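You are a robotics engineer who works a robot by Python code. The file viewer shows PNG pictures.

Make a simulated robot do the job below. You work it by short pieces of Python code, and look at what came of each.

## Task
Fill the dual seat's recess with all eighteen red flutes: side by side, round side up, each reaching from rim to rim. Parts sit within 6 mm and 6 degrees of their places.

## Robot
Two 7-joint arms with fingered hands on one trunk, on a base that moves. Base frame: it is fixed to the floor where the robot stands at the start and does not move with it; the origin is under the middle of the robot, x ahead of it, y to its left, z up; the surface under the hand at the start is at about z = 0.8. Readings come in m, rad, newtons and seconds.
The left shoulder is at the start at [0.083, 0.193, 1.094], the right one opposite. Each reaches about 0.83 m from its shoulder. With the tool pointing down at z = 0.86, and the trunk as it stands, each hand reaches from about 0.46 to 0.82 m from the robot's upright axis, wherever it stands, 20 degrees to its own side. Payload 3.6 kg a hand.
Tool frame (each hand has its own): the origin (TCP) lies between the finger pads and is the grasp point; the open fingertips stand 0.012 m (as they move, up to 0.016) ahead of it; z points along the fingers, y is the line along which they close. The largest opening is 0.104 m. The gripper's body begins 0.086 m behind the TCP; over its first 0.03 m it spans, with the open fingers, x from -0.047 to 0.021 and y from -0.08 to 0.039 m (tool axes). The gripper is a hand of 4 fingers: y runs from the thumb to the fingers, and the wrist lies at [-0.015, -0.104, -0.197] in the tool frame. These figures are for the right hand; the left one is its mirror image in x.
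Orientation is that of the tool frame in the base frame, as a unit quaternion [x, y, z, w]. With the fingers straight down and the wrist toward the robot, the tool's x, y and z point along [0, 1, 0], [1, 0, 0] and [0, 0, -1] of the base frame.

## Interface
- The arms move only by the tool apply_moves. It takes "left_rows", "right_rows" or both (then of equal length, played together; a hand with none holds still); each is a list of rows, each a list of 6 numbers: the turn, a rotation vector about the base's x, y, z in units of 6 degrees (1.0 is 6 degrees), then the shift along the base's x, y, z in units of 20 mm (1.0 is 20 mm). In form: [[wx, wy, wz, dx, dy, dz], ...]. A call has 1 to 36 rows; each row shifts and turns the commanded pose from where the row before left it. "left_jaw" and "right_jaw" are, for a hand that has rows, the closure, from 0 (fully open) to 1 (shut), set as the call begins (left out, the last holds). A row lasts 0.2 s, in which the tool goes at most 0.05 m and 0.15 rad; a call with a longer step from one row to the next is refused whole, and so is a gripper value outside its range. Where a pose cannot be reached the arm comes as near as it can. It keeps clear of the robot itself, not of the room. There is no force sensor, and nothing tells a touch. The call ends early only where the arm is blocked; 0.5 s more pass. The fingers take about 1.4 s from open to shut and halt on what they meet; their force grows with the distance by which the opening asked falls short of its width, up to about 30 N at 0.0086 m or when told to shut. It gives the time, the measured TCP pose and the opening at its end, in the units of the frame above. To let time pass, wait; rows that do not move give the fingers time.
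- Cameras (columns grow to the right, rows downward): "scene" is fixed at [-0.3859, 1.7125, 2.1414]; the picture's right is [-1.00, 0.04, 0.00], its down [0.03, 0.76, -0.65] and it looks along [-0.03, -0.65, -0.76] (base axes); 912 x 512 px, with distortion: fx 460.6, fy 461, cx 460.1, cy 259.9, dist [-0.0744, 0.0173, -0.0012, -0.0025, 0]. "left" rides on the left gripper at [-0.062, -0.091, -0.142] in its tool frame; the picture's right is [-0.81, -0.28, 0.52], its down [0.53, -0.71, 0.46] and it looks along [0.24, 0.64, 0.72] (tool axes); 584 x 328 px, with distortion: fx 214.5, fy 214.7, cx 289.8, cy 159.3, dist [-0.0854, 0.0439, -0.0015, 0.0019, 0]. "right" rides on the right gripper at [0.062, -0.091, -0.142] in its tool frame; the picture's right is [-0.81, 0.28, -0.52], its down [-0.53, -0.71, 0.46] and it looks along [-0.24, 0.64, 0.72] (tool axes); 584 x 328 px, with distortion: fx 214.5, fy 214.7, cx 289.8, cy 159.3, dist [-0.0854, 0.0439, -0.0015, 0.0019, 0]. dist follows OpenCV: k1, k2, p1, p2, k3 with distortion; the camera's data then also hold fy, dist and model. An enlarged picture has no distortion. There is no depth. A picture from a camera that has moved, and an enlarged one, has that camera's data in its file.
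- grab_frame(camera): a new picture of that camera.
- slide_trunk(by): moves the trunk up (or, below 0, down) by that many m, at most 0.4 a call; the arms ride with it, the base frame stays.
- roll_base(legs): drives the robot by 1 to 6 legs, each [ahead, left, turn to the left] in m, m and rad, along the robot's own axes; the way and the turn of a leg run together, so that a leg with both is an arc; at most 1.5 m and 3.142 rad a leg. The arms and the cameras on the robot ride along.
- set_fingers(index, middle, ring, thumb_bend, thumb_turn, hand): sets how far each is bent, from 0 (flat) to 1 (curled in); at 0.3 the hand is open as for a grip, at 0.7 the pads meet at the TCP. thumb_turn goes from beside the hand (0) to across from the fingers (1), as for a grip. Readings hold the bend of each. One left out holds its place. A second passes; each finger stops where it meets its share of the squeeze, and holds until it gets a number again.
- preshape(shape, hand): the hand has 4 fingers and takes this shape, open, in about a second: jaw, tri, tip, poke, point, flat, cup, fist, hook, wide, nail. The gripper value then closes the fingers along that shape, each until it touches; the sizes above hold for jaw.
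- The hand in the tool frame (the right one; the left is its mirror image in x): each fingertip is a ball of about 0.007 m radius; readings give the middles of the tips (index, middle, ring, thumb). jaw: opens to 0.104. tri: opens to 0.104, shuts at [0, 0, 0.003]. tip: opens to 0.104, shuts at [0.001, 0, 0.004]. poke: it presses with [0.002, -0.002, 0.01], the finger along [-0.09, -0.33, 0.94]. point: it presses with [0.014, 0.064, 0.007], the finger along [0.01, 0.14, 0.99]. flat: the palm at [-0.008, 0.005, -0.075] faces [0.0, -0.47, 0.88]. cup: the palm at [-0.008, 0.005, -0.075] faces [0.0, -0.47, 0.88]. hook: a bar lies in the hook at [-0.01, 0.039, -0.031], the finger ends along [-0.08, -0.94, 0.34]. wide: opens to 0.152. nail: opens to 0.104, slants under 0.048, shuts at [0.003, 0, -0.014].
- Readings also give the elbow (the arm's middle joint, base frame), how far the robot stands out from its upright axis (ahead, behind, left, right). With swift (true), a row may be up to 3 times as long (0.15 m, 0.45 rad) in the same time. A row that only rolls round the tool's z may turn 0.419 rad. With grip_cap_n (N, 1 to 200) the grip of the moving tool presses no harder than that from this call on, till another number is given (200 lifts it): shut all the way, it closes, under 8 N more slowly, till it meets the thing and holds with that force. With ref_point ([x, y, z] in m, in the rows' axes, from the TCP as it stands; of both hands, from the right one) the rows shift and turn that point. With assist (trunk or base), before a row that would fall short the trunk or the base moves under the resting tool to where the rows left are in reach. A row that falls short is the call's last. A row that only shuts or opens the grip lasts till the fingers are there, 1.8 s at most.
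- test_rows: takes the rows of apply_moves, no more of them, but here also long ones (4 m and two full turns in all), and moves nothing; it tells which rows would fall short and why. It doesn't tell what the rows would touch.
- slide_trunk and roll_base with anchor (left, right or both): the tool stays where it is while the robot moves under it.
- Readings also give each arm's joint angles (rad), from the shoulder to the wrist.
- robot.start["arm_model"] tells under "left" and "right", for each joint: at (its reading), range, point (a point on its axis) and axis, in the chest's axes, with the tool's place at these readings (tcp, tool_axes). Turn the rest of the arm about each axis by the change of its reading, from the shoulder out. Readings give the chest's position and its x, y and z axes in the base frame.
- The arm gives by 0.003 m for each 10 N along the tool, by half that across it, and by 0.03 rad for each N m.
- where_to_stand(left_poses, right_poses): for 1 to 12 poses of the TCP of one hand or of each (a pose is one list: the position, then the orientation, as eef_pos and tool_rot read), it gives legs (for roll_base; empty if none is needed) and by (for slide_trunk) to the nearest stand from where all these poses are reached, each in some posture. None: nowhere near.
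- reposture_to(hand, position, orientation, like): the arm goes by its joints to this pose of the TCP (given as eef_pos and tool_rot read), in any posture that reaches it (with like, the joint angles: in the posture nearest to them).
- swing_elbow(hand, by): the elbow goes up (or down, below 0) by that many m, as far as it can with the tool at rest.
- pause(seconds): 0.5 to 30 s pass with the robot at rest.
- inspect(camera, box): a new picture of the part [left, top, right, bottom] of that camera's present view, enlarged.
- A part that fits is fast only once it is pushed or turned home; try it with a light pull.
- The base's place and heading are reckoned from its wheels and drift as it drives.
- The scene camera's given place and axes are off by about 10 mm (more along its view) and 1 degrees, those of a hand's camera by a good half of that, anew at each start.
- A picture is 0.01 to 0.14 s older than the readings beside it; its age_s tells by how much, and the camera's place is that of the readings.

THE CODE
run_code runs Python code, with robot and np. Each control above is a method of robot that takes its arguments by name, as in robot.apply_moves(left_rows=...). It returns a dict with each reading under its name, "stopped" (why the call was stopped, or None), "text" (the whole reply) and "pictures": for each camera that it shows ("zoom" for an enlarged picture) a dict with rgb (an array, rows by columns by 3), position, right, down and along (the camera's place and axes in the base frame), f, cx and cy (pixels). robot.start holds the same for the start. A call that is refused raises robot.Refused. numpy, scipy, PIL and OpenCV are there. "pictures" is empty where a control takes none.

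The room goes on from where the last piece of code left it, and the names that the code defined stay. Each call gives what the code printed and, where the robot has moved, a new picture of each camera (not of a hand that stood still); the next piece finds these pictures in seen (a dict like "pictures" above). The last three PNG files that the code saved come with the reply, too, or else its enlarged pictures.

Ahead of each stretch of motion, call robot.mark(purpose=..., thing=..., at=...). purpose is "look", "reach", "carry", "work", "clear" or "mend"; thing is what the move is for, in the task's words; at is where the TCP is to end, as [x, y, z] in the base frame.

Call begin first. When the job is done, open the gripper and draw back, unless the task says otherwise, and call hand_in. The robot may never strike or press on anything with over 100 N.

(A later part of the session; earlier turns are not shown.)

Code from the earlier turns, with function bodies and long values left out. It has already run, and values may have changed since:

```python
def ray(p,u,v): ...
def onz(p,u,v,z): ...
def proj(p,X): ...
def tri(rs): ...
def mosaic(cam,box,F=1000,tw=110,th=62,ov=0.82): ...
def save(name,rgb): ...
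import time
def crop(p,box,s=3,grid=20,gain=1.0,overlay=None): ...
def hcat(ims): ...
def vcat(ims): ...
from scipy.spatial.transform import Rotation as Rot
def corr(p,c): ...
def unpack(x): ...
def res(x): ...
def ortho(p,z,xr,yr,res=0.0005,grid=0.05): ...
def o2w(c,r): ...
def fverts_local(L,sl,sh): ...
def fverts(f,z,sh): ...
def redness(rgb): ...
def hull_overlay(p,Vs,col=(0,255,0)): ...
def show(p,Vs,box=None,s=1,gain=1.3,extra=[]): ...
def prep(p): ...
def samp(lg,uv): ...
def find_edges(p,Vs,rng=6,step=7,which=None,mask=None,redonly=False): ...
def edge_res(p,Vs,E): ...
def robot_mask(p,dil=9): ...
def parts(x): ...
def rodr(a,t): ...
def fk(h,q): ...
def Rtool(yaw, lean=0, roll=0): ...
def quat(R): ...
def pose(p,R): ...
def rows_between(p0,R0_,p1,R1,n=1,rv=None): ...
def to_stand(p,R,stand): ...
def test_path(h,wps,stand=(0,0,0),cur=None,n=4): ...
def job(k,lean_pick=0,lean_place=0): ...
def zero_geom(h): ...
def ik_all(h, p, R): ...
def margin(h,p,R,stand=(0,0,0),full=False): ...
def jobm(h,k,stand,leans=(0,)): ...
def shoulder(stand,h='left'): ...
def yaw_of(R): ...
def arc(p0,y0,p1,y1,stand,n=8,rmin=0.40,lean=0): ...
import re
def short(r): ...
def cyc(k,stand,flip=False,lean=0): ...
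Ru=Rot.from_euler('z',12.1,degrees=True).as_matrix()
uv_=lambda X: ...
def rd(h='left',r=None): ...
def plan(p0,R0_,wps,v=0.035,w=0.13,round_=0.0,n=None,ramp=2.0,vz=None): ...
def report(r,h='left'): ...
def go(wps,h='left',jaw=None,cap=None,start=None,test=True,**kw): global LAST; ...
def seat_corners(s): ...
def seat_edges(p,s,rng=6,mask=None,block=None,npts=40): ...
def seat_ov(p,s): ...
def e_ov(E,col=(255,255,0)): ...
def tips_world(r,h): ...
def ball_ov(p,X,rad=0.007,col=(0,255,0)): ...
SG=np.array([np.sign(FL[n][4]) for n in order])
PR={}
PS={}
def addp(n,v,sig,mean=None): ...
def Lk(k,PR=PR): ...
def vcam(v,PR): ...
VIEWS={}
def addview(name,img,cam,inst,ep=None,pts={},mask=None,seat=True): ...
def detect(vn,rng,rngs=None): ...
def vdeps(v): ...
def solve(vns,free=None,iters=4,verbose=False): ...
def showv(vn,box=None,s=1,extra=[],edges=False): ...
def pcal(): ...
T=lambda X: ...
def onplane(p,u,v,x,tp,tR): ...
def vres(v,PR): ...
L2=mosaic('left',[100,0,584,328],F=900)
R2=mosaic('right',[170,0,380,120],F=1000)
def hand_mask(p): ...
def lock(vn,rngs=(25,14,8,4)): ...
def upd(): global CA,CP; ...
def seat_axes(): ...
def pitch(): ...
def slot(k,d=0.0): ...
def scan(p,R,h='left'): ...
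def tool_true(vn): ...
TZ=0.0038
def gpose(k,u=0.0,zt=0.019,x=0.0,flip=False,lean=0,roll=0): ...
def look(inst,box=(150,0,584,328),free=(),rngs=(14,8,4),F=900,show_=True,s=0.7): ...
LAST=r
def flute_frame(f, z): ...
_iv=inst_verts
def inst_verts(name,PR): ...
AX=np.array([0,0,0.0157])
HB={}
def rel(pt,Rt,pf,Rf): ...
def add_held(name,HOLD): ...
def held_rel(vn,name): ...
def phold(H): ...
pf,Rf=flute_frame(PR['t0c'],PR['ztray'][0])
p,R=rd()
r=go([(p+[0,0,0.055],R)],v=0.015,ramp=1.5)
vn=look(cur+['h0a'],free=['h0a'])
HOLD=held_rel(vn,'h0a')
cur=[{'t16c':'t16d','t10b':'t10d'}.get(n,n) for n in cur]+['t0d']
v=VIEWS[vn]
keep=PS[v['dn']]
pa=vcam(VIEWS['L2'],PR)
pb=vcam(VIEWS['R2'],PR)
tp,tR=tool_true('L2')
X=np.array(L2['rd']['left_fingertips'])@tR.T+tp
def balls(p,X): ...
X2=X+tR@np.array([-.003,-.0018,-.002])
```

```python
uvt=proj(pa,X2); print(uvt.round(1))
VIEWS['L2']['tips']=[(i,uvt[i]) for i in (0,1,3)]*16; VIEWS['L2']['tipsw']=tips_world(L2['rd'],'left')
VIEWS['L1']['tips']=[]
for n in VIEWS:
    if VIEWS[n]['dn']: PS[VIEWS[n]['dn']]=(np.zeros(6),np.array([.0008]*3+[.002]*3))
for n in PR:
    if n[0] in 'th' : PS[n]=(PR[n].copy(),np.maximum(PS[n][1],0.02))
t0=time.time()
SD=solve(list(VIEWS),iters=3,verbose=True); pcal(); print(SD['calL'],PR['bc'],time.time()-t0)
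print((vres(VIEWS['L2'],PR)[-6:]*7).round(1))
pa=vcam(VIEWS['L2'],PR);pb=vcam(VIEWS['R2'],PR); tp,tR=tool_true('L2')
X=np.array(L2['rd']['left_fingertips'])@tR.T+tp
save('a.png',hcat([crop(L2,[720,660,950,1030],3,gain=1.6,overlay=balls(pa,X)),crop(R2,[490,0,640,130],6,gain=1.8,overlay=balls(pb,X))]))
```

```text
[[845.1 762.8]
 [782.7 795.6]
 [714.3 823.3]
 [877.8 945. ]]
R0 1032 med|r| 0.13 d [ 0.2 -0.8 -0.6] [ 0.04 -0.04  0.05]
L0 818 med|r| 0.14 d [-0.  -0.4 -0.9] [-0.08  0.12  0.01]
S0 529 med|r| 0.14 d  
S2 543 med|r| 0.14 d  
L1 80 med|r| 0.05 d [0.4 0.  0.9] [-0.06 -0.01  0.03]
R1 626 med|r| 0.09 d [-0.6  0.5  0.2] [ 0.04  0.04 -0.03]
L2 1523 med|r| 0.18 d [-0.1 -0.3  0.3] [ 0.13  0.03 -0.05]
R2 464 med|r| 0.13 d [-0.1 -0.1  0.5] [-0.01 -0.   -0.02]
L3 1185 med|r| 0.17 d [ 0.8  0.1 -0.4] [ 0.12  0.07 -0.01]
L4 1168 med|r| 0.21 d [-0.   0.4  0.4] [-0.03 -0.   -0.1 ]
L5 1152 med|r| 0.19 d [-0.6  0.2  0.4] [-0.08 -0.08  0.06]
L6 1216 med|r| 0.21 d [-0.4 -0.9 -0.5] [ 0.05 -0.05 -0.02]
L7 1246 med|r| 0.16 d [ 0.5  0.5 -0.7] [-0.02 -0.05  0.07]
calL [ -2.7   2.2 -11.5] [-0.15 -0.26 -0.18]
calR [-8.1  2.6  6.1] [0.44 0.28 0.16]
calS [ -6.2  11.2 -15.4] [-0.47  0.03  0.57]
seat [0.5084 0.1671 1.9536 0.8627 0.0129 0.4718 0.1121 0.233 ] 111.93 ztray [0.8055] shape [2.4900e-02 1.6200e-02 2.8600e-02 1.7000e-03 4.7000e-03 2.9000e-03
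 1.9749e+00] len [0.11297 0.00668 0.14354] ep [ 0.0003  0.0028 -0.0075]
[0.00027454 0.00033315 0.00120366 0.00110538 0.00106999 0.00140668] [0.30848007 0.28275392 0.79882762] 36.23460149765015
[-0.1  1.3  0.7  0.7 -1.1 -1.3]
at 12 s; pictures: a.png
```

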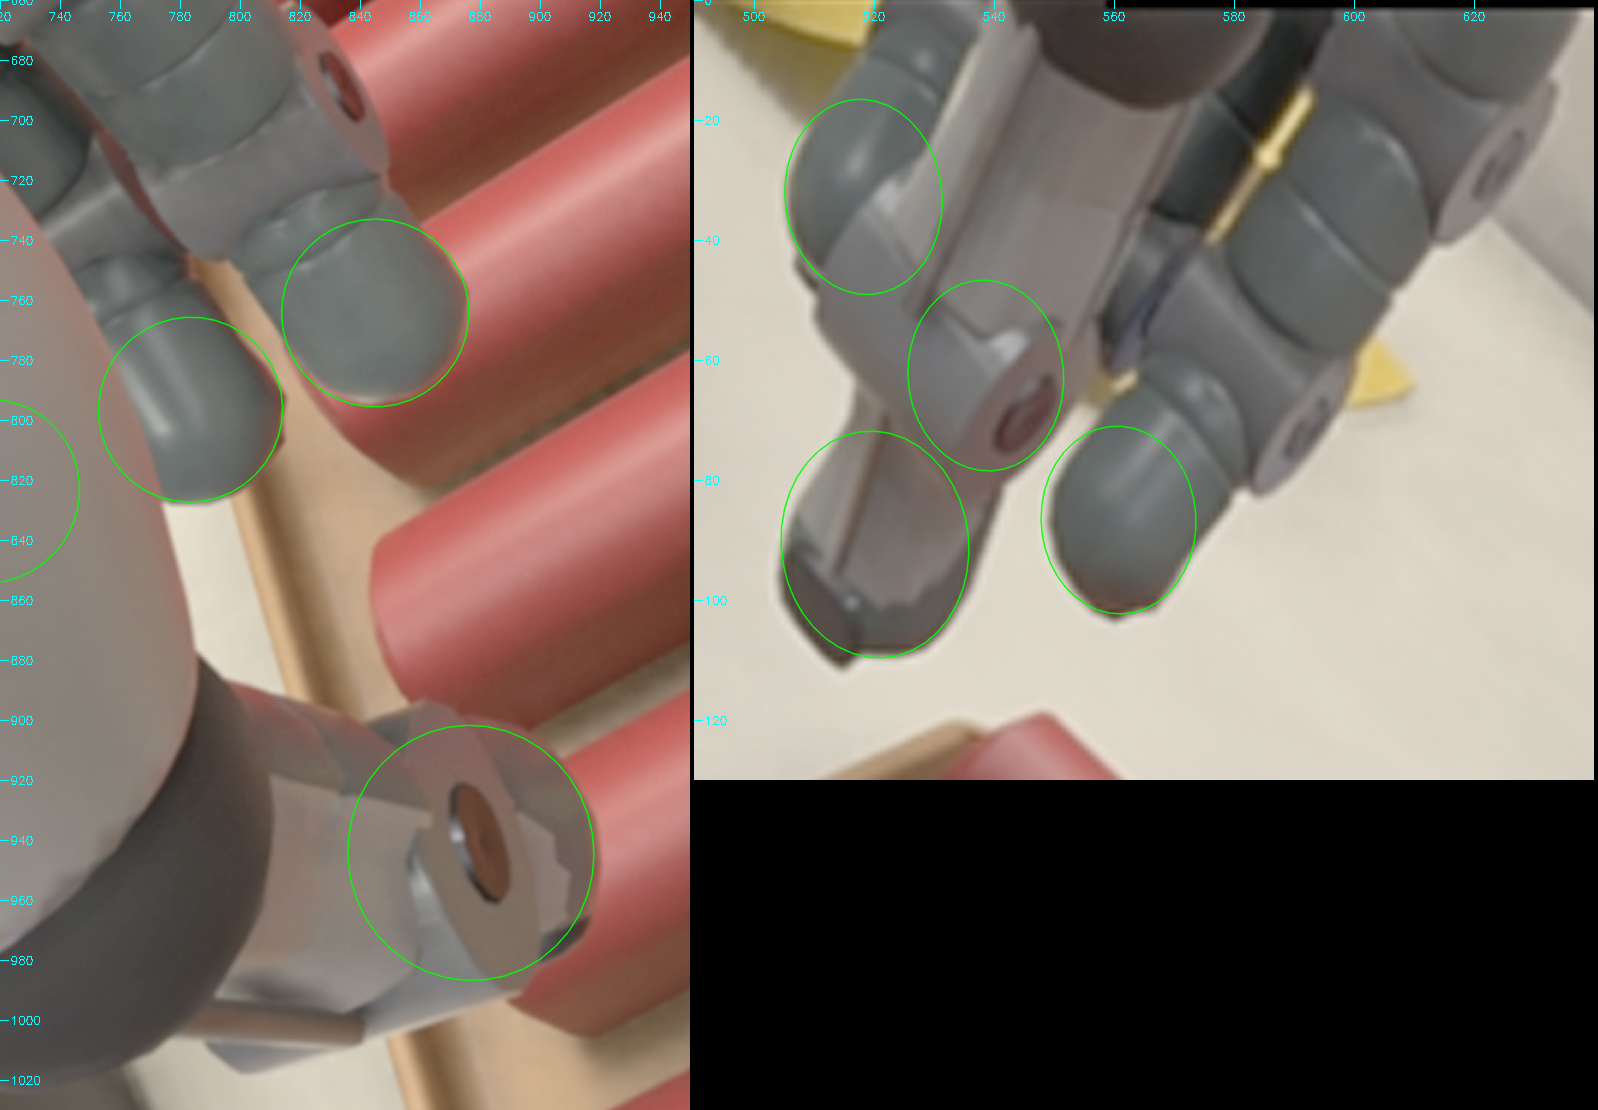

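```python
def tipgeo(vn,names):
    tp,tR=tool_true(vn); X=np.array(VIEWS[vn]['img']['rd']['left_fingertips'])@tR.T+tp
    for n in names:
        f=PR[n]; pf,Rf=flute_frame(f,PR['ztray'][0] if n[0]=='t' else PR['seat'][3]-PR['seat'][4]); Y=(X-pf-[0,0,PR['shape'][1]])@Rf*1000
        print(vn,n,[(round(y[0],1),round(y[2],1),round(np.hypot(y[0],y[2]),1)) for y in Y.tolist()])
tipgeo('L4',['t0','t16b','t10']); tipgeo('L5',['t0b','t16c','t10b']); tipgeo('L6',['t0c','t16c','t10b'])
for n in cur: print(n,uv_([*PR[n][:2],0])[:2],np.degrees(PR[n][2]).round(2))
```

```text
L4 t0 [(15.0, 14.5, np.float64(20.8)), (15.8, 15.5, np.float64(22.1)), (16.8, 19.1, np.float64(25.4)), (-27.2, 15.6, np.float64(31.3))]
L4 t16b [(55.1, 14.5, np.float64(56.9)), (56.8, 15.5, np.float64(58.9)), (58.8, 19.1, np.float64(61.8)), (13.3, 15.6, np.float64(20.5))]
L4 t10 [(-25.2, 14.5, np.float64(29.1)), (-24.4, 15.5, np.float64(28.9)), (-23.5, 19.1, np.float64(30.3)), (-67.4, 15.6, np.float64(69.2))]
L5 t0b [(19.8, 8.8, np.float64(21.7)), (19.0, 10.3, np.float64(21.6)), (21.6, 13.6, np.float64(25.5)), (-22.4, 8.9, np.float64(24.1))]
L5 t16c [(60.8, 8.8, np.float64(61.4)), (61.0, 10.3, np.float64(61.8)), (64.6, 13.6, np.float64(66.0)), (19.1, 8.9, np.float64(21.1))]
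L5 t10b [(-20.7, 8.8, np.float64(22.5)), (-21.6, 10.3, np.float64(24.0)), (-19.1, 13.6, np.float64(23.5)), (-62.9, 8.9, np.float64(63.5))]
L6 t0c [(16.9, 7.0, np.float64(18.3)), (17.8, 9.2, np.float64(20.1)), (15.9, 9.7, np.float64(18.7)), (-14.8, 7.5, np.float64(16.5))]
L6 t16c [(57.1, 7.0, np.float64(57.5)), (58.8, 9.2, np.float64(59.5)), (57.6, 9.7, np.float64(58.4)), (25.8, 7.5, np.float64(26.8))]
L6 t10b [(-24.3, 7.0, np.float64(25.3)), (-23.8, 9.2, np.float64(25.5)), (-26.1, 9.7, np.float64(27.9)), (-56.1, 7.5, np.float64(56.6))]
t1 [ 0.3891 -0.575 ] 11.99
t2 [ 0.5195 -0.5782] 11.61
t3 [ 0.7183 -0.3418] 11.85
t4 [ 0.596  -0.5595] 6.5
t5 [ 0.6818 -0.5824] 13.71
t6 [ 0.6401 -0.5659] 11.77
t7 [ 0.4796 -0.5613] 11.72
t8 [ 0.5612 -0.3653] 11.76
t9 [ 0.5599 -0.5551] 11.71
t10d [ 0.4819 -0.3716] 11.47
t11 [ 0.7269 -0.5111] 12.04
t12 [ 0.6012 -0.3788] 11.72
t13 [ 0.6365 -0.3733] 11.75
t14 [ 0.6813 -0.3859] 11.74
t15 [ 0.5209 -0.3885] 11.73
t16d [ 0.4024 -0.3912] 15.49
t17 [ 0.4398 -0.5278] 11.77
t0d [ 0.441  -0.3369] 11.38
at 12 s; pictures: none, as the robot has not moved
```

```python
def orth(R): U,_,Vt=np.linalg.svd(R); return U@Vt
CMD=[rd()[0].copy(),orth(rd()[1])]
ELOG=[]
def logerr(vn):
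    p,R=tool_true(vn); e=p-CMD[0]; w=Rot.from_matrix(R@CMD[1].T).as_rotvec()
    ELOG.append(dict(vn=vn,e=e,w=w,q=np.array(LAST['left_joint angles']),p=p,er=rd()[0]-CMD[0])); print('  true-cmd mm',(e*1000).round(1),'deg',np.degrees(w).round(2))
OFF=[np.zeros(3),np.zeros(3)]  # expected true - commanded
def apply_rows(rows,jaw=None,cap=None):
    global LAST
    for i in range(0,len(rows),36):
        a={'left_rows':rows[i:i+36]}
        if jaw is not None and i==0: a['left_jaw']=float(jaw)
        if cap is not None and i==0: a['grip_cap_n']=cap
        r=robot.apply_moves(**a); LAST=r
        for w in rows[i:i+36]:
            CMD[0]=CMD[0]+np.array(w[3:])*0.02; CMD[1]=Rot.from_rotvec(np.radians(np.array(w[:3])*6)).as_matrix()@CMD[1]
        if r['stopped']: print('STOPPED',r['text']); break
    upd(); report(r); return r
def est(): return CMD[0]+OFF[0],Rot.from_rotvec(OFF[1]).as_matrix()@CMD[1]
def mv(wps,jaw=None,cap=None,test=True,**kw):
    rows=plan(*est(),wps,**kw)
    if test:
        t=robot.test_rows(left_rows=rows[:36])
        if not t['text'].startswith('every'): print('NOT MOVED',t['text']); raise RuntimeError('reach')
    r=apply_rows(rows,jaw,cap); p,R=rd()
    print('  read-target mm',((p-wps[-1][0])*1000).round(1),'deg',np.degrees(Rot.from_matrix(R@wps[-1][1].T).as_rotvec()).round(2),'rows',len(rows))
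    if r['stopped']: raise RuntimeError('stopped')
    return r
def jawv(o): return float(np.clip(0.735-(o-0.0265)/0.104,0,1))
def newinst(k,sig=(.005,.005,.05)):
    global cur
    old=[n for n in cur if re.match(r'[ts]%d(\D|$)'%k,n)][0]; n='%s%d_%d'%(old[0],k,len(PR)); addp(n,PR[old],sig); cur=[n if a==old else a for a in cur]; return n
def cname(k): return [n for n in cur if re.match(r'[ts]%d(\D|$)'%k,n)][0]
def gpose(k,u=0.0,zt=0.016,x=0.0,flip=False,lean=0,roll=0):
    f=PR[cname(k)]; y=np.degrees(f[2])-(180 if flip else 0); R=Rtool(y,lean,roll); R0_=Rtool(y)
    c=np.array([f[0],f[1],PR['ztray'][0]+zt])+R0_[:,1]*u+R0_[:,0]*x
    return c-R@np.array([0.003,-0.0005,TZ]),R
logerr(vn); OFF[0]=ELOG[-1]['e']*0.5; OFF[1]=ELOG[-1]['w']*0.5
robot.mark(purpose='mend',thing='shortest red flute',at=[float(a) for a in gpose(0)[0]])
r=mv([gpose(0,zt=0.045),gpose(0,zt=0.028)],jaw=jawv(0.028),v=[0.015,0.01],ramp=1.5)
r=apply_rows([[0]*6],jaw=jawv(0.041)); print(r['left_fingertips'])
fr=[newinst(k) for k in (0,10,16)]
vn=look(cur,free=fr); logerr(vn); tipgeo(vn,fr)
for n in fr: print(n,uv_([*PR[n][:2],0])[:2],np.degrees(PR[n][2]).round(2))
```

```text
true-cmd mm [-0.9 -0.3  0.1] deg [ 0.08  0.03 -0.02]
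t 14.1 stopped None left [ 0.5012 -0.2403  0.8359] yaw 11.20 z [ 0.003  0.003 -1.   ] open 0.0281 q [2.285, 0.963, -1.988, 2.372, 0.96, -1.777, 2.372] chest [0.0742, -0.1726, 1.1063]
  read-target mm [-1.7 -0.5 -1.4] deg [ 0.18 -0.15 -0.18] rows 6
t 14.9 stopped None left [ 0.5013 -0.2404  0.8363] yaw 11.20 z [ 0.001  0.004 -1.   ] open 0.0403 q [2.285, 0.963, -1.988, 2.372, 0.96, -1.778, 2.372] chest [0.0742, -0.1726, 1.1063]
[[-0.0059, 0.0276, 0.0045], [0.0111, 0.0285, 0.0031], [0.028, 0.0292, 0.0], [-0.0002, -0.0287, 0.0032]]
L8 n 1199 med 0.2 true-read mm [-0.9 -0.6 -0.3] deg [ 0.06 -0.09 -0.03] sd [0.1 0.1 0. ]
  true-cmd mm [-3.  -1.3 -1.3] deg [ 0.35 -0.13 -0.23]
L8 t0_48 [(25.3, 9.8, np.float64(27.1)), (26.2, 11.3, np.float64(28.6)), (27.0, 14.5, np.float64(30.6)), (-31.0, 11.0, np.float64(32.9))]
L8 t10_49 [(-19.4, 9.8, np.float64(21.8)), (-18.9, 11.3, np.float64(22.0)), (-18.5, 14.5, np.float64(23.5)), (-75.8, 11.0, np.float64(76.6))]
L8 t16_50 [(69.5, 9.8, np.float64(70.2)), (72.0, 11.3, np.float64(72.9)), (74.2, 14.5, np.float64(75.6)), (14.0, 11.0, np.float64(17.8))]
t0_48 [ 0.4411 -0.337 ] 11.29
t10_49 [ 0.4848 -0.3717] 9.99
t16_50 [ 0.3998 -0.3915] 16.36
at 15 s; pictures: scene, left, a.png
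```

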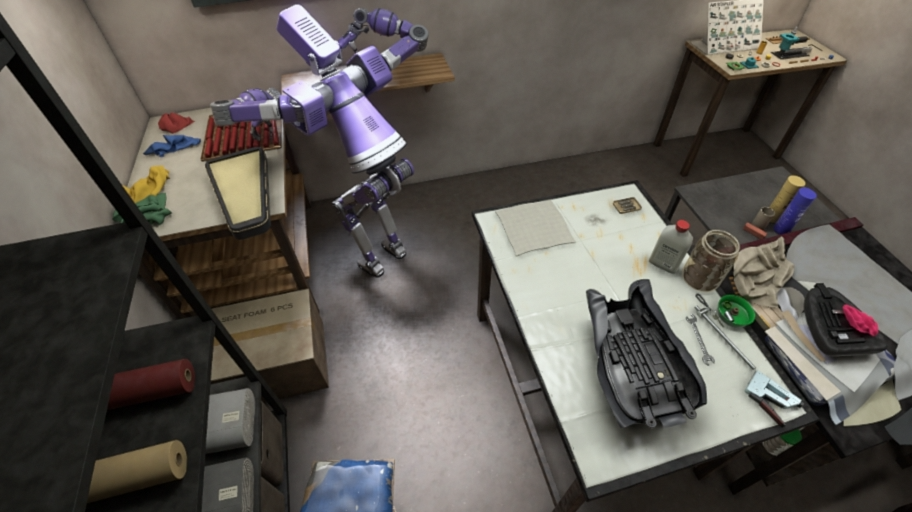

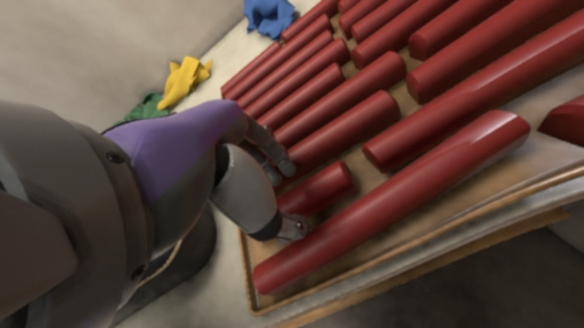

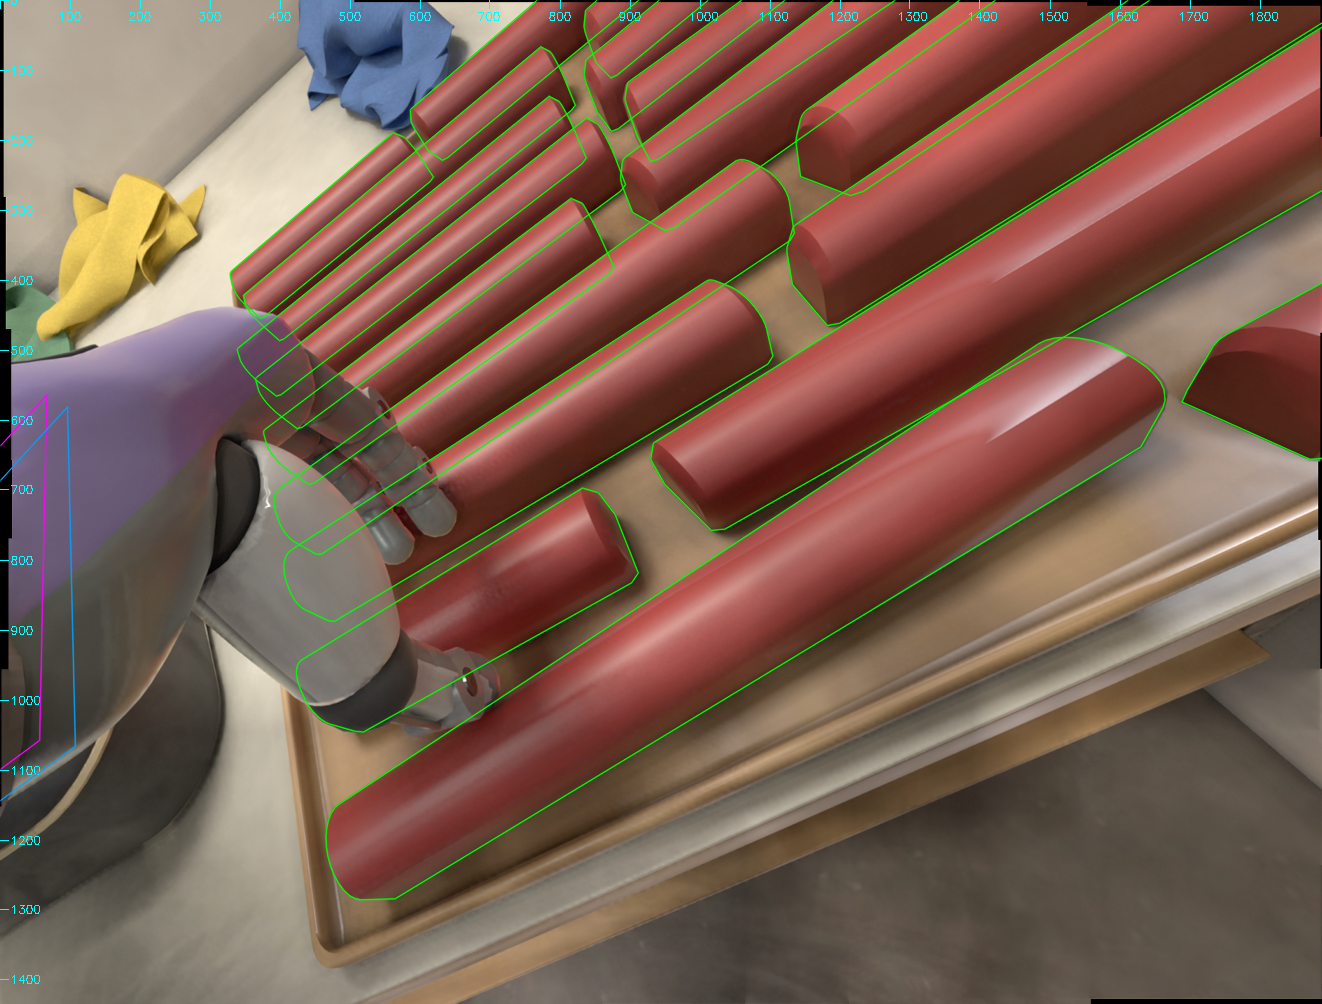

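```python
def fit6(vn,n,rngs=(10,6,4,3)):
    k=int(re.match(r'[a-z](\d+)',n).group(1)); hn='h%d_%d'%(k,len(PR)); f=PR[n]
    pf,Rf=flute_frame(f,PR['ztray'][0] if n[0]=='t' else PR['seat'][3]-PR['seat'][4])
    if n[0]=='s' and SG[k]>0: Rf=Rf@Rot.from_euler('z',np.pi).as_matrix()
    HB[hn]=Rf; addp(hn,np.r_[pf+AX,0,0,0],[.004,.004,.004,.15,.15,.15])
    v=VIEWS[vn]; old=list(v['inst']); v['inst']=[hn if a==n else a for a in old]
    for rng in rngs: detect(vn,rng); solve([vn],free=[hn],iters=2)
    d=(PR[hn][:3]-pf-AX)@Rf*1000; w=np.degrees(PR[hn][3:]@Rf)
    print(n,'6dof shift (across,along,up) mm',d.round(1),'rot (pitch,roll,yaw) deg',w.round(1))
    return hn
hn=fit6(vn,cname(16)); hn2=fit6(vn,cname(10))
save('a.png',showv(vn,s=0.7))
```

```text
t16_50 6dof shift (across,along,up) mm [ 0.   0.  -0.1] rot (pitch,roll,yaw) deg [-0.   0.4 -0. ]
t10_49 6dof shift (across,along,up) mm [ 0.6 -0.1 -0.6] rot (pitch,roll,yaw) deg [-0.1  0.4 -0.1]
at 15 s; pictures: a.png
```

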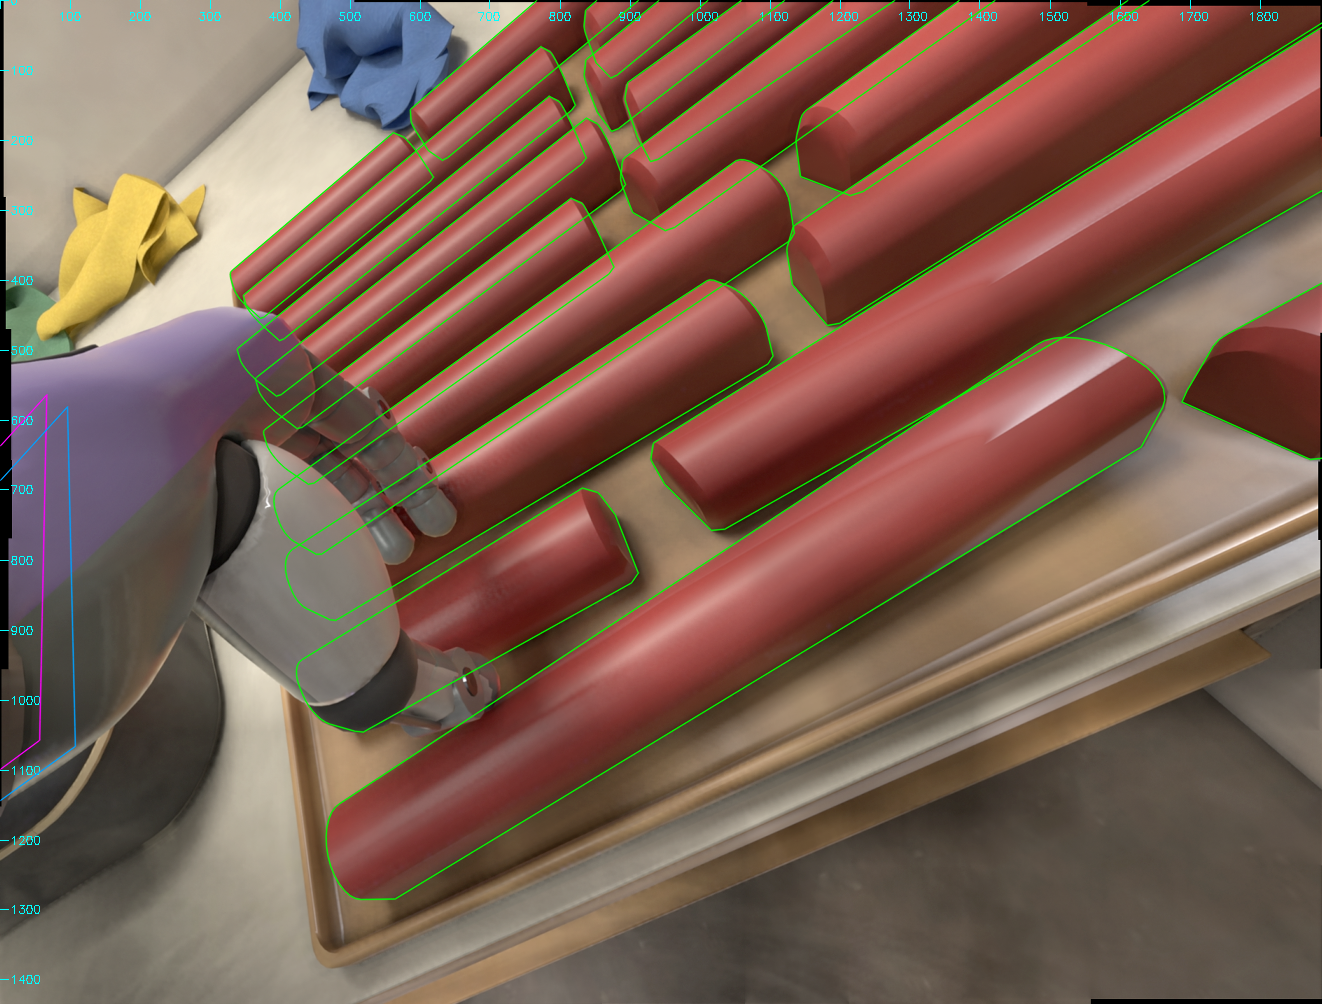

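```python
OFF[0]=ELOG[-1]['e'].copy(); OFF[1]=ELOG[-1]['w']*0.7
r=mv([gpose(0,zt=0.024),gpose(0,zt=0.0155)],jaw=jawv(0.027),v=0.006,ramp=1)
fr=[newinst(k) for k in (0,10,16)]
vn=look(cur,free=fr,show_=False); logerr(vn); tipgeo(vn,fr)
def ballview(vn,box,s=2.2):
    tp,tR=tool_true(vn); X=np.array(VIEWS[vn]['img']['rd']['left_fingertips'])@tR.T+tp
    return showv(vn,box,s,extra=[(a,(0,255,255)) for a,b in balls(vcam(VIEWS[vn],PR),X)])
save('a.png',hcat([ballview(vn,[450,650,950,1100],1.6),ballview('L8',[450,650,950,1100],1.6)]))
```

```text
t 16.2 stopped None left [ 0.5065 -0.2401  0.8313] yaw 11.45 z [ 0.017  0.002 -1.   ] open 0.027 q [2.269, 0.963, -1.995, 2.361, 0.93, -1.775, 2.375] chest [0.073, -0.1723, 1.1088]
  read-target mm [ 3.5 -0.2  6.5] deg [ 0.1  -0.97  0.15] rows 4
L9 n 1198 med 0.23 true-read mm [0.  0.8 0.4] deg [ 0.1  -0.02  0.01] sd [0.1 0.1 0. ]
  true-cmd mm [ 0.6 -0.8  5.6] deg [ 0.44 -1.08  0.01]
L9 t0_54 [(20.0, 6.5, np.float64(21.0)), (17.0, 7.6, np.float64(18.6)), (19.6, 9.8, np.float64(21.9)), (-24.1, 6.4, np.float64(25.0))]
L9 t10_55 [(-20.1, 6.5, np.float64(21.1)), (-23.0, 7.6, np.float64(24.2)), (-20.2, 9.8, np.float64(22.5)), (-64.2, 6.4, np.float64(64.6))]
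L9 t16_56 [(69.6, 6.5, np.float64(69.9)), (68.6, 7.6, np.float64(69.0)), (73.3, 9.8, np.float64(73.9)), (26.2, 6.4, np.float64(27.0))]
at 16 s; pictures: scene, left, a.png
```

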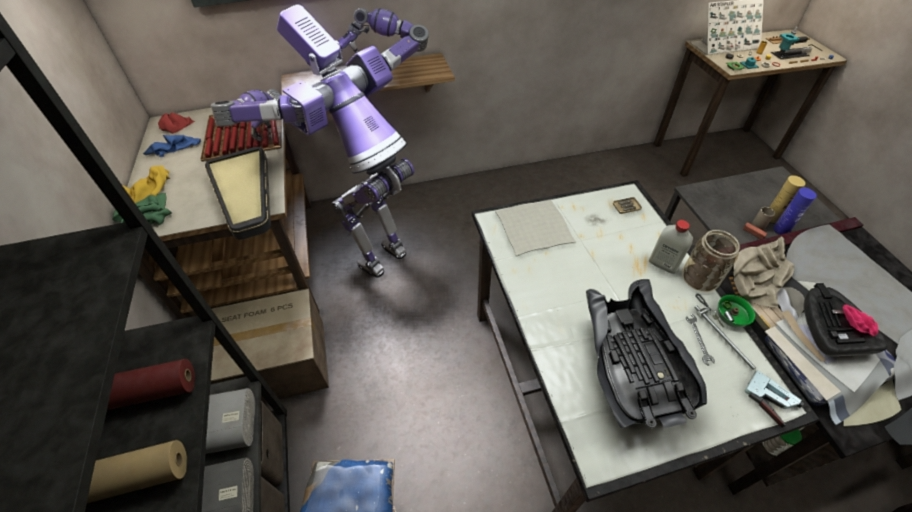

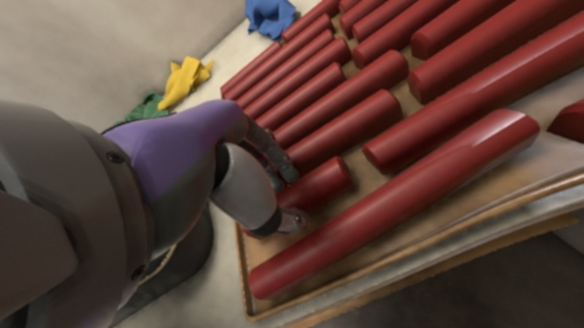

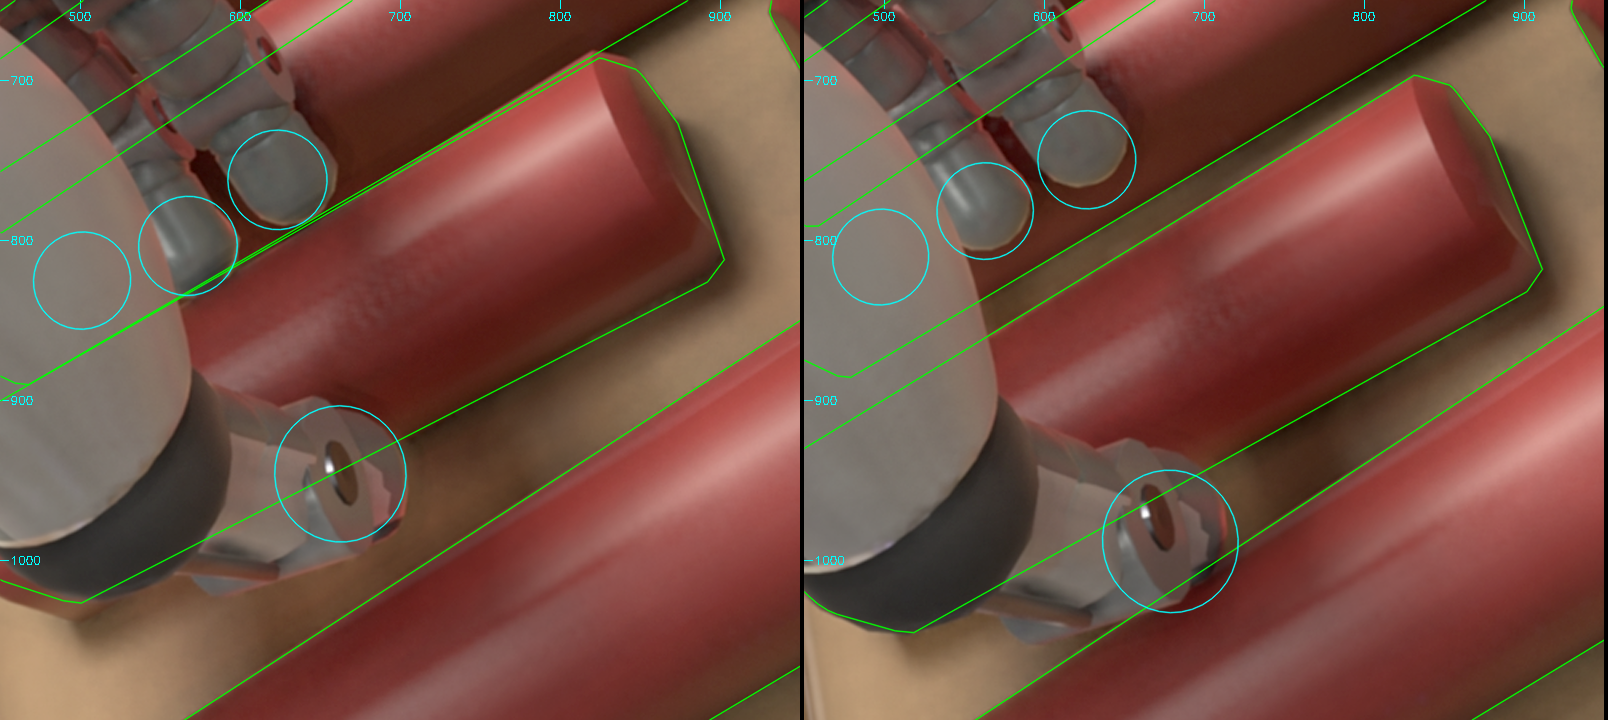

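```python
Ms=[]
for n,v in VIEWS.items():
    if v['cam']=='L' and 'rd' in v['img']:
        im=v['img'];p,R=rd('left',im['rd']);R=orth(R);A=orth(np.stack([im['right'],im['down'],im['along']],1))
        Ms.append((R.T@(im['position']-p),R.T@A)); print(n,(Ms[-1][0]*1000).round(1),Ms[-1][1][:,2].round(4),Ms[-1][1][:,0].round(4))
print(LAST['left_fingertips'],LAST['left_bend'])
save('a.png',showv(vn,s=0.7,edges=True))
z=robot.inspect(camera='scene',box=[235,105,290,150]); save('b.png',z['pictures']['zoom']['rgb'])
z=robot.inspect(camera='right',box=[235,20,325,75]); save('c.png',z['pictures']['zoom']['rgb'])
```

```text
L1 [ -63.5  -91.5 -142.8] [0.2408 0.6473 0.7232] [-0.8104 -0.2759  0.5168]
L2 [ -64.1  -90.3 -140.7] [0.2429 0.643  0.7264] [-0.811  -0.2763  0.5158]
L3 [ -63.3  -89.6 -141.1] [0.2466 0.6448 0.7235] [-0.8094 -0.2736  0.5197]
L4 [ -63.9  -90.6 -140.1] [0.2435 0.6461 0.7234] [-0.8086 -0.2766  0.5193]
L5 [ -64.   -89.6 -139.6] [0.241  0.6448 0.7253] [-0.8124 -0.2748  0.5143]
L6 [ -63.3  -91.4 -140.2] [0.2419 0.6447 0.7251] [-0.8107 -0.2764  0.5162]
L7 [ -64.6  -90.1 -141.3] [0.2435 0.6437 0.7255] [-0.8102 -0.2761  0.517 ]
L8 [ -64.   -87.6 -141.6] [0.2431 0.6439 0.7254] [-0.8121 -0.2738  0.5153]
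L9 [ -64.7  -90.6 -141.2] [0.243  0.6433 0.726 ] [-0.8109 -0.276   0.516 ]
[[-0.0052, 0.0211, 0.0039], [0.0105, 0.0187, 0.0027], [0.0274, 0.022, 0.0006], [-0.0005, -0.0229, 0.0032]] [0.59, 0.62, 0.59, 0.6, 1.0]
at 16 s; pictures: a.png, b.png, c.png
```

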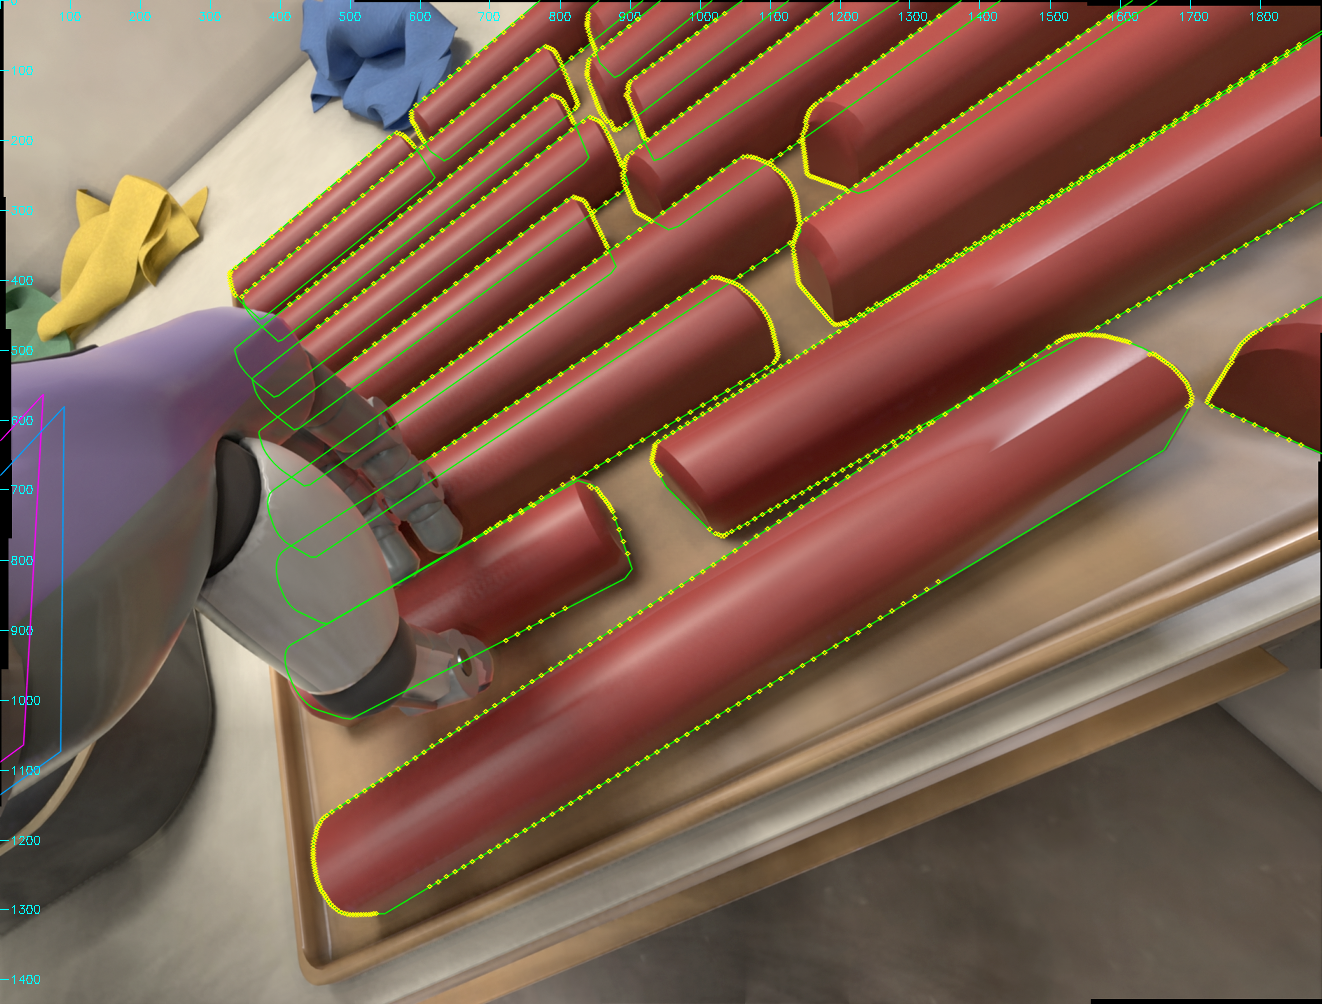

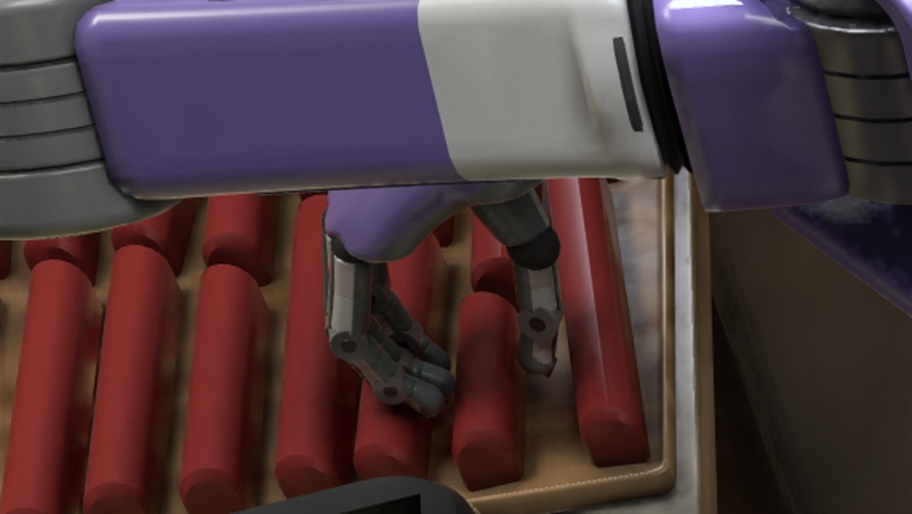

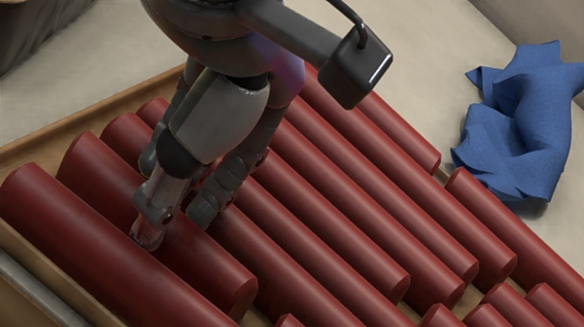

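```python
MT=np.mean([m[0] for m in Ms],0); MR=orth(np.mean([m[1] for m in Ms],0))
# tie the mount to the view in which the tips were matched
MT=Ms[1][0].copy(); MR=Ms[1][1].copy()
def tool_true(vn):
    v=VIEWS[vn]; b=vcam(v,PR); B=np.stack([b['right'],b['down'],b['along']],1); c=PR['calL']
    A=B@Rot.from_rotvec(c[3:]).as_matrix().T; pos=b['position']-A@c[:3]
    R=A@MR.T; return pos-R@MT,R
VIEWS['L8']['inst']=[n if n[0]!='h' else {'h16':'t16_50','h10':'t10_49'}[n.split('_')[0]] for n in VIEWS['L8']['inst']]
tipgeo('L4',['t16b','t10']); tipgeo('L5',['t0b','t16c','t10b']); tipgeo('L6',['t0c']); tipgeo('L8',['t0_48','t10_49','t16_50']); tipgeo('L9',fr)
for n in ['t0_48','t10_49','t16_50']+fr: print(n,uv_([*PR[n][:2],0])[:2],np.degrees(PR[n][2]).round(2))
z=robot.inspect(camera='scene',box=[250,118,275,143])['pictures']['zoom']; zs=corr(z,PR['calS'])
tp,tR=tool_true(vn); X=np.array(LAST['left_fingertips'])@tR.T+tp
ov=balls(zs,X)+hull_overlay(zs,[inst_verts(n,PR) for n in fr],(255,255,0))
print(z['f'],z['rgb'].shape)
save('a.png',hcat([crop(z,[300,100,620,420],2.5,gain=2.2),crop(z,[300,100,620,420],2.5,gain=2.2,overlay=ov)]))
```

```text
L4 t16b [(55.4, 14.5, np.float64(57.3)), (57.2, 15.5, np.float64(59.3)), (59.2, 19.3, np.float64(62.2)), (13.7, 15.5, np.float64(20.6))]
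L4 t10 [(-24.9, 14.5, np.float64(28.8)), (-24.0, 15.5, np.float64(28.6)), (-23.1, 19.3, np.float64(30.0)), (-67.0, 15.5, np.float64(68.8))]
L5 t0b [(20.9, 7.9, np.float64(22.3)), (20.0, 9.4, np.float64(22.1)), (22.7, 12.6, np.float64(25.9)), (-21.3, 7.9, np.float64(22.7))]
L5 t16c [(61.8, 7.9, np.float64(62.3)), (62.0, 9.4, np.float64(62.7)), (65.6, 12.6, np.float64(66.8)), (20.1, 7.9, np.float64(21.6))]
L5 t10b [(-19.6, 7.9, np.float64(21.1)), (-20.6, 9.4, np.float64(22.6)), (-18.1, 12.6, np.float64(22.1)), (-61.8, 7.9, np.float64(62.3))]
L6 t0c [(16.2, 6.6, np.float64(17.5)), (17.1, 8.9, np.float64(19.2)), (15.2, 9.4, np.float64(17.9)), (-15.5, 7.1, np.float64(17.1))]
L8 t0_48 [(28.2, 10.9, np.float64(30.2)), (29.1, 12.4, np.float64(31.6)), (29.8, 15.6, np.float64(33.6)), (-28.1, 11.9, np.float64(30.5))]
L8 t10_49 [(-16.5, 10.9, np.float64(19.8)), (-16.0, 12.4, np.float64(20.2)), (-15.7, 15.6, np.float64(22.1)), (-72.9, 11.9, np.float64(73.9))]
L8 t16_50 [(72.4, 10.9, np.float64(73.3)), (74.8, 12.4, np.float64(75.9)), (77.0, 15.6, np.float64(78.6)), (16.9, 11.9, np.float64(20.7))]
L9 t0_54 [(19.8, 7.1, np.float64(21.0)), (16.8, 8.2, np.float64(18.7)), (19.4, 10.4, np.float64(22.0)), (-24.3, 7.0, np.float64(25.3))]
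L9 t10_55 [(-20.3, 7.1, np.float64(21.5)), (-23.2, 8.2, np.float64(24.6)), (-20.5, 10.4, np.float64(22.9)), (-64.4, 7.0, np.float64(64.8))]
L9 t16_56 [(69.4, 7.1, np.float64(69.7)), (68.3, 8.2, np.float64(68.8)), (73.0, 10.4, np.float64(73.7)), (25.9, 7.0, np.float64(26.8))]
t0_48 [ 0.4411 -0.337 ] 11.29
t10_49 [ 0.4848 -0.3717] 9.99
t16_50 [ 0.3998 -0.3915] 16.36
t0_54 [ 0.4466 -0.3372] 9.29
t10_55 [ 0.4853 -0.3719] 9.75
t16_56 [ 0.3998 -0.3915] 16.36
6727.8 (514, 912, 3)
at 16 s; pictures: a.png
```

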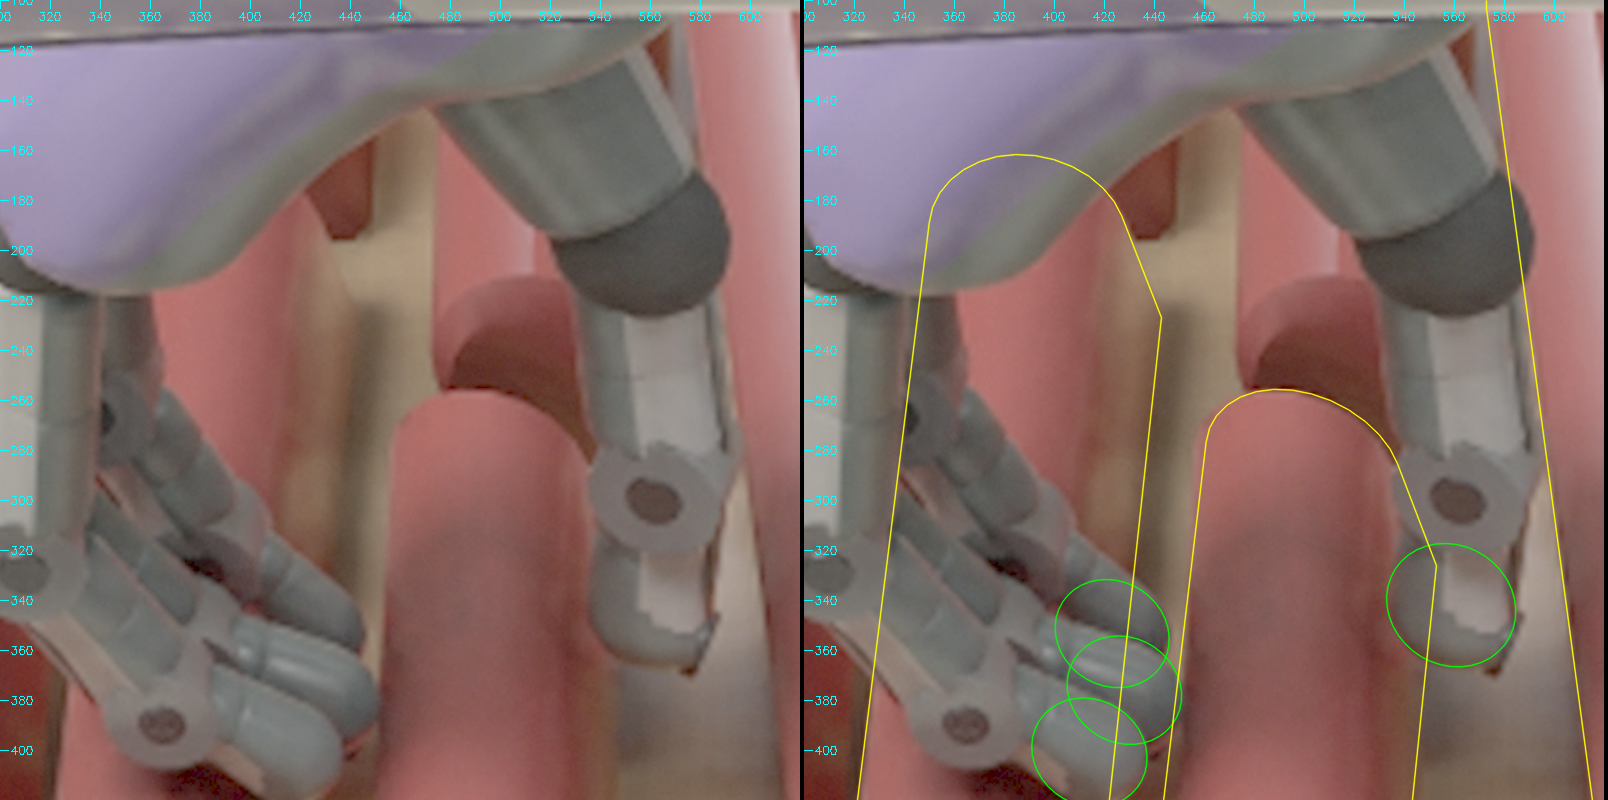

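```python
OFF[0]=np.zeros(3); OFF[1]=np.zeros(3)
ELOG.clear()
for n in ('L7','L8'): pass
p,R=tool_true('L8'); print('L8 true',p.round(4))
p,R=tool_true('L9'); print('L9 true',p.round(4),'cmd',CMD[0].round(4))
robot.mark(purpose='mend',thing='shortest red flute',at=[float(a) for a in gpose(0)[0]])
r=mv([gpose(0,zt=0.050,u=-0.002)],v=0.015,ramp=1)
r=robot.preshape(shape='tip',hand='left'); LAST=r; print(r['left_fingertips'],r['left_bend'],r['left_opening'])
r=apply_rows([[0]*6],jaw=jawv(0.027)); print(r['left_fingertips'],r['left_bend'],r['left_opening'])
fr=[newinst(k) for k in (0,10,16)]
vn=look(cur,free=fr,rngs=(22,14,8,4)); logerr(vn); tipgeo(vn,fr)
for n in fr: print(n,uv_([*PR[n][:2],0])[:2],np.degrees(PR[n][2]).round(2))
def sidez(c=None,half=14,s=2.2,names=()):
    X=c if c is not None else rd()[0]+[0,0,0.01]
    sc=corr(robot.start['pictures']['scene'],PR['calS']); u,v=proj(sc,X)[0]
    z=robot.inspect(camera='scene',box=[int(u-half*1.5),int(v-half),int(u+half*1.5),int(v+half)])['pictures']['zoom']; return corr(z,PR['calS'])
zs=sidez(); tp,tR=tool_true(vn); X=np.array(LAST['left_fingertips'])@tR.T+tp
save('b.png',crop(zs,[200,0,712,514],2,gain=2,overlay=balls(zs,X)))
```

```text
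L8 true [ 0.5032 -0.2403  0.837 ]
L9 true [ 0.5064 -0.2399  0.8323] cmd [ 0.506  -0.2385  0.8261]
t 17.5 stopped None left [ 0.5062 -0.2412  0.8598] yaw 9.41 z [ 0.006  0.    -1.   ] open 0.029 q [2.356, 0.99, -1.969, 2.388, 1.011, -1.778, 2.304] chest [0.074, -0.1718, 1.1076]
  read-target mm [-0.2 -1.9  0.5] deg [ 0.03 -0.32  0.11] rows 4
[[0.0006, 0.0569, 0.0028], [0.0089, -0.0041, -0.0438], [0.0259, -0.0073, -0.0512], [0.0, -0.0582, 0.0016]] [0.33, 0.91, 0.92, 0.34, 0.98] 0.0919
t 20.4 stopped None left [ 0.5062 -0.2414  0.8597] yaw 9.41 z [ 0.006  0.    -1.   ] open 0.0278 q [2.356, 0.988, -1.967, 2.386, 1.011, -1.778, 2.304] chest [0.074, -0.1718, 1.1076]
[[-0.0007, 0.0177, 0.0027], [0.0095, -0.0042, -0.0482], [0.0252, -0.0073, -0.0559], [-0.0006, -0.021, 0.0033]] [0.62, 0.93, 0.96, 0.59, 1.0] 0.0278
L10 n 1190 med 0.2 true-read mm [ 1.1 -0.4  0.8] deg [ 0.14 -0.02 -0.02] sd [0.1 0.1 0.1]
  true-cmd mm [ 1.  -2.5  1.2] deg [ 0.17 -0.35  0.09]
L10 t0_58 [(17.4, 36.2, np.float64(40.2)), (-4.5, 87.0, np.float64(87.1)), (-7.0, 94.7, np.float64(94.9)), (-21.3, 35.4, np.float64(41.3))]
L10 t10_59 [(-34.1, 36.2, np.float64(49.7)), (-56.5, 87.0, np.float64(103.7)), (-60.0, 94.7, np.float64(112.1)), (-72.8, 35.4, np.float64(80.9))]
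L10 t16_60 [(66.5, 36.2, np.float64(75.7)), (45.7, 87.0, np.float64(98.2)), (44.5, 94.7, np.float64(104.6)), (28.1, 35.4, np.float64(45.2))]
t0_58 [ 0.4457 -0.3374] 11.67
t10_59 [ 0.4953 -0.3732] 8.32
t16_60 [ 0.3999 -0.3914] 16.41
at 20 s; pictures: scene, left, a.png, b.png
```

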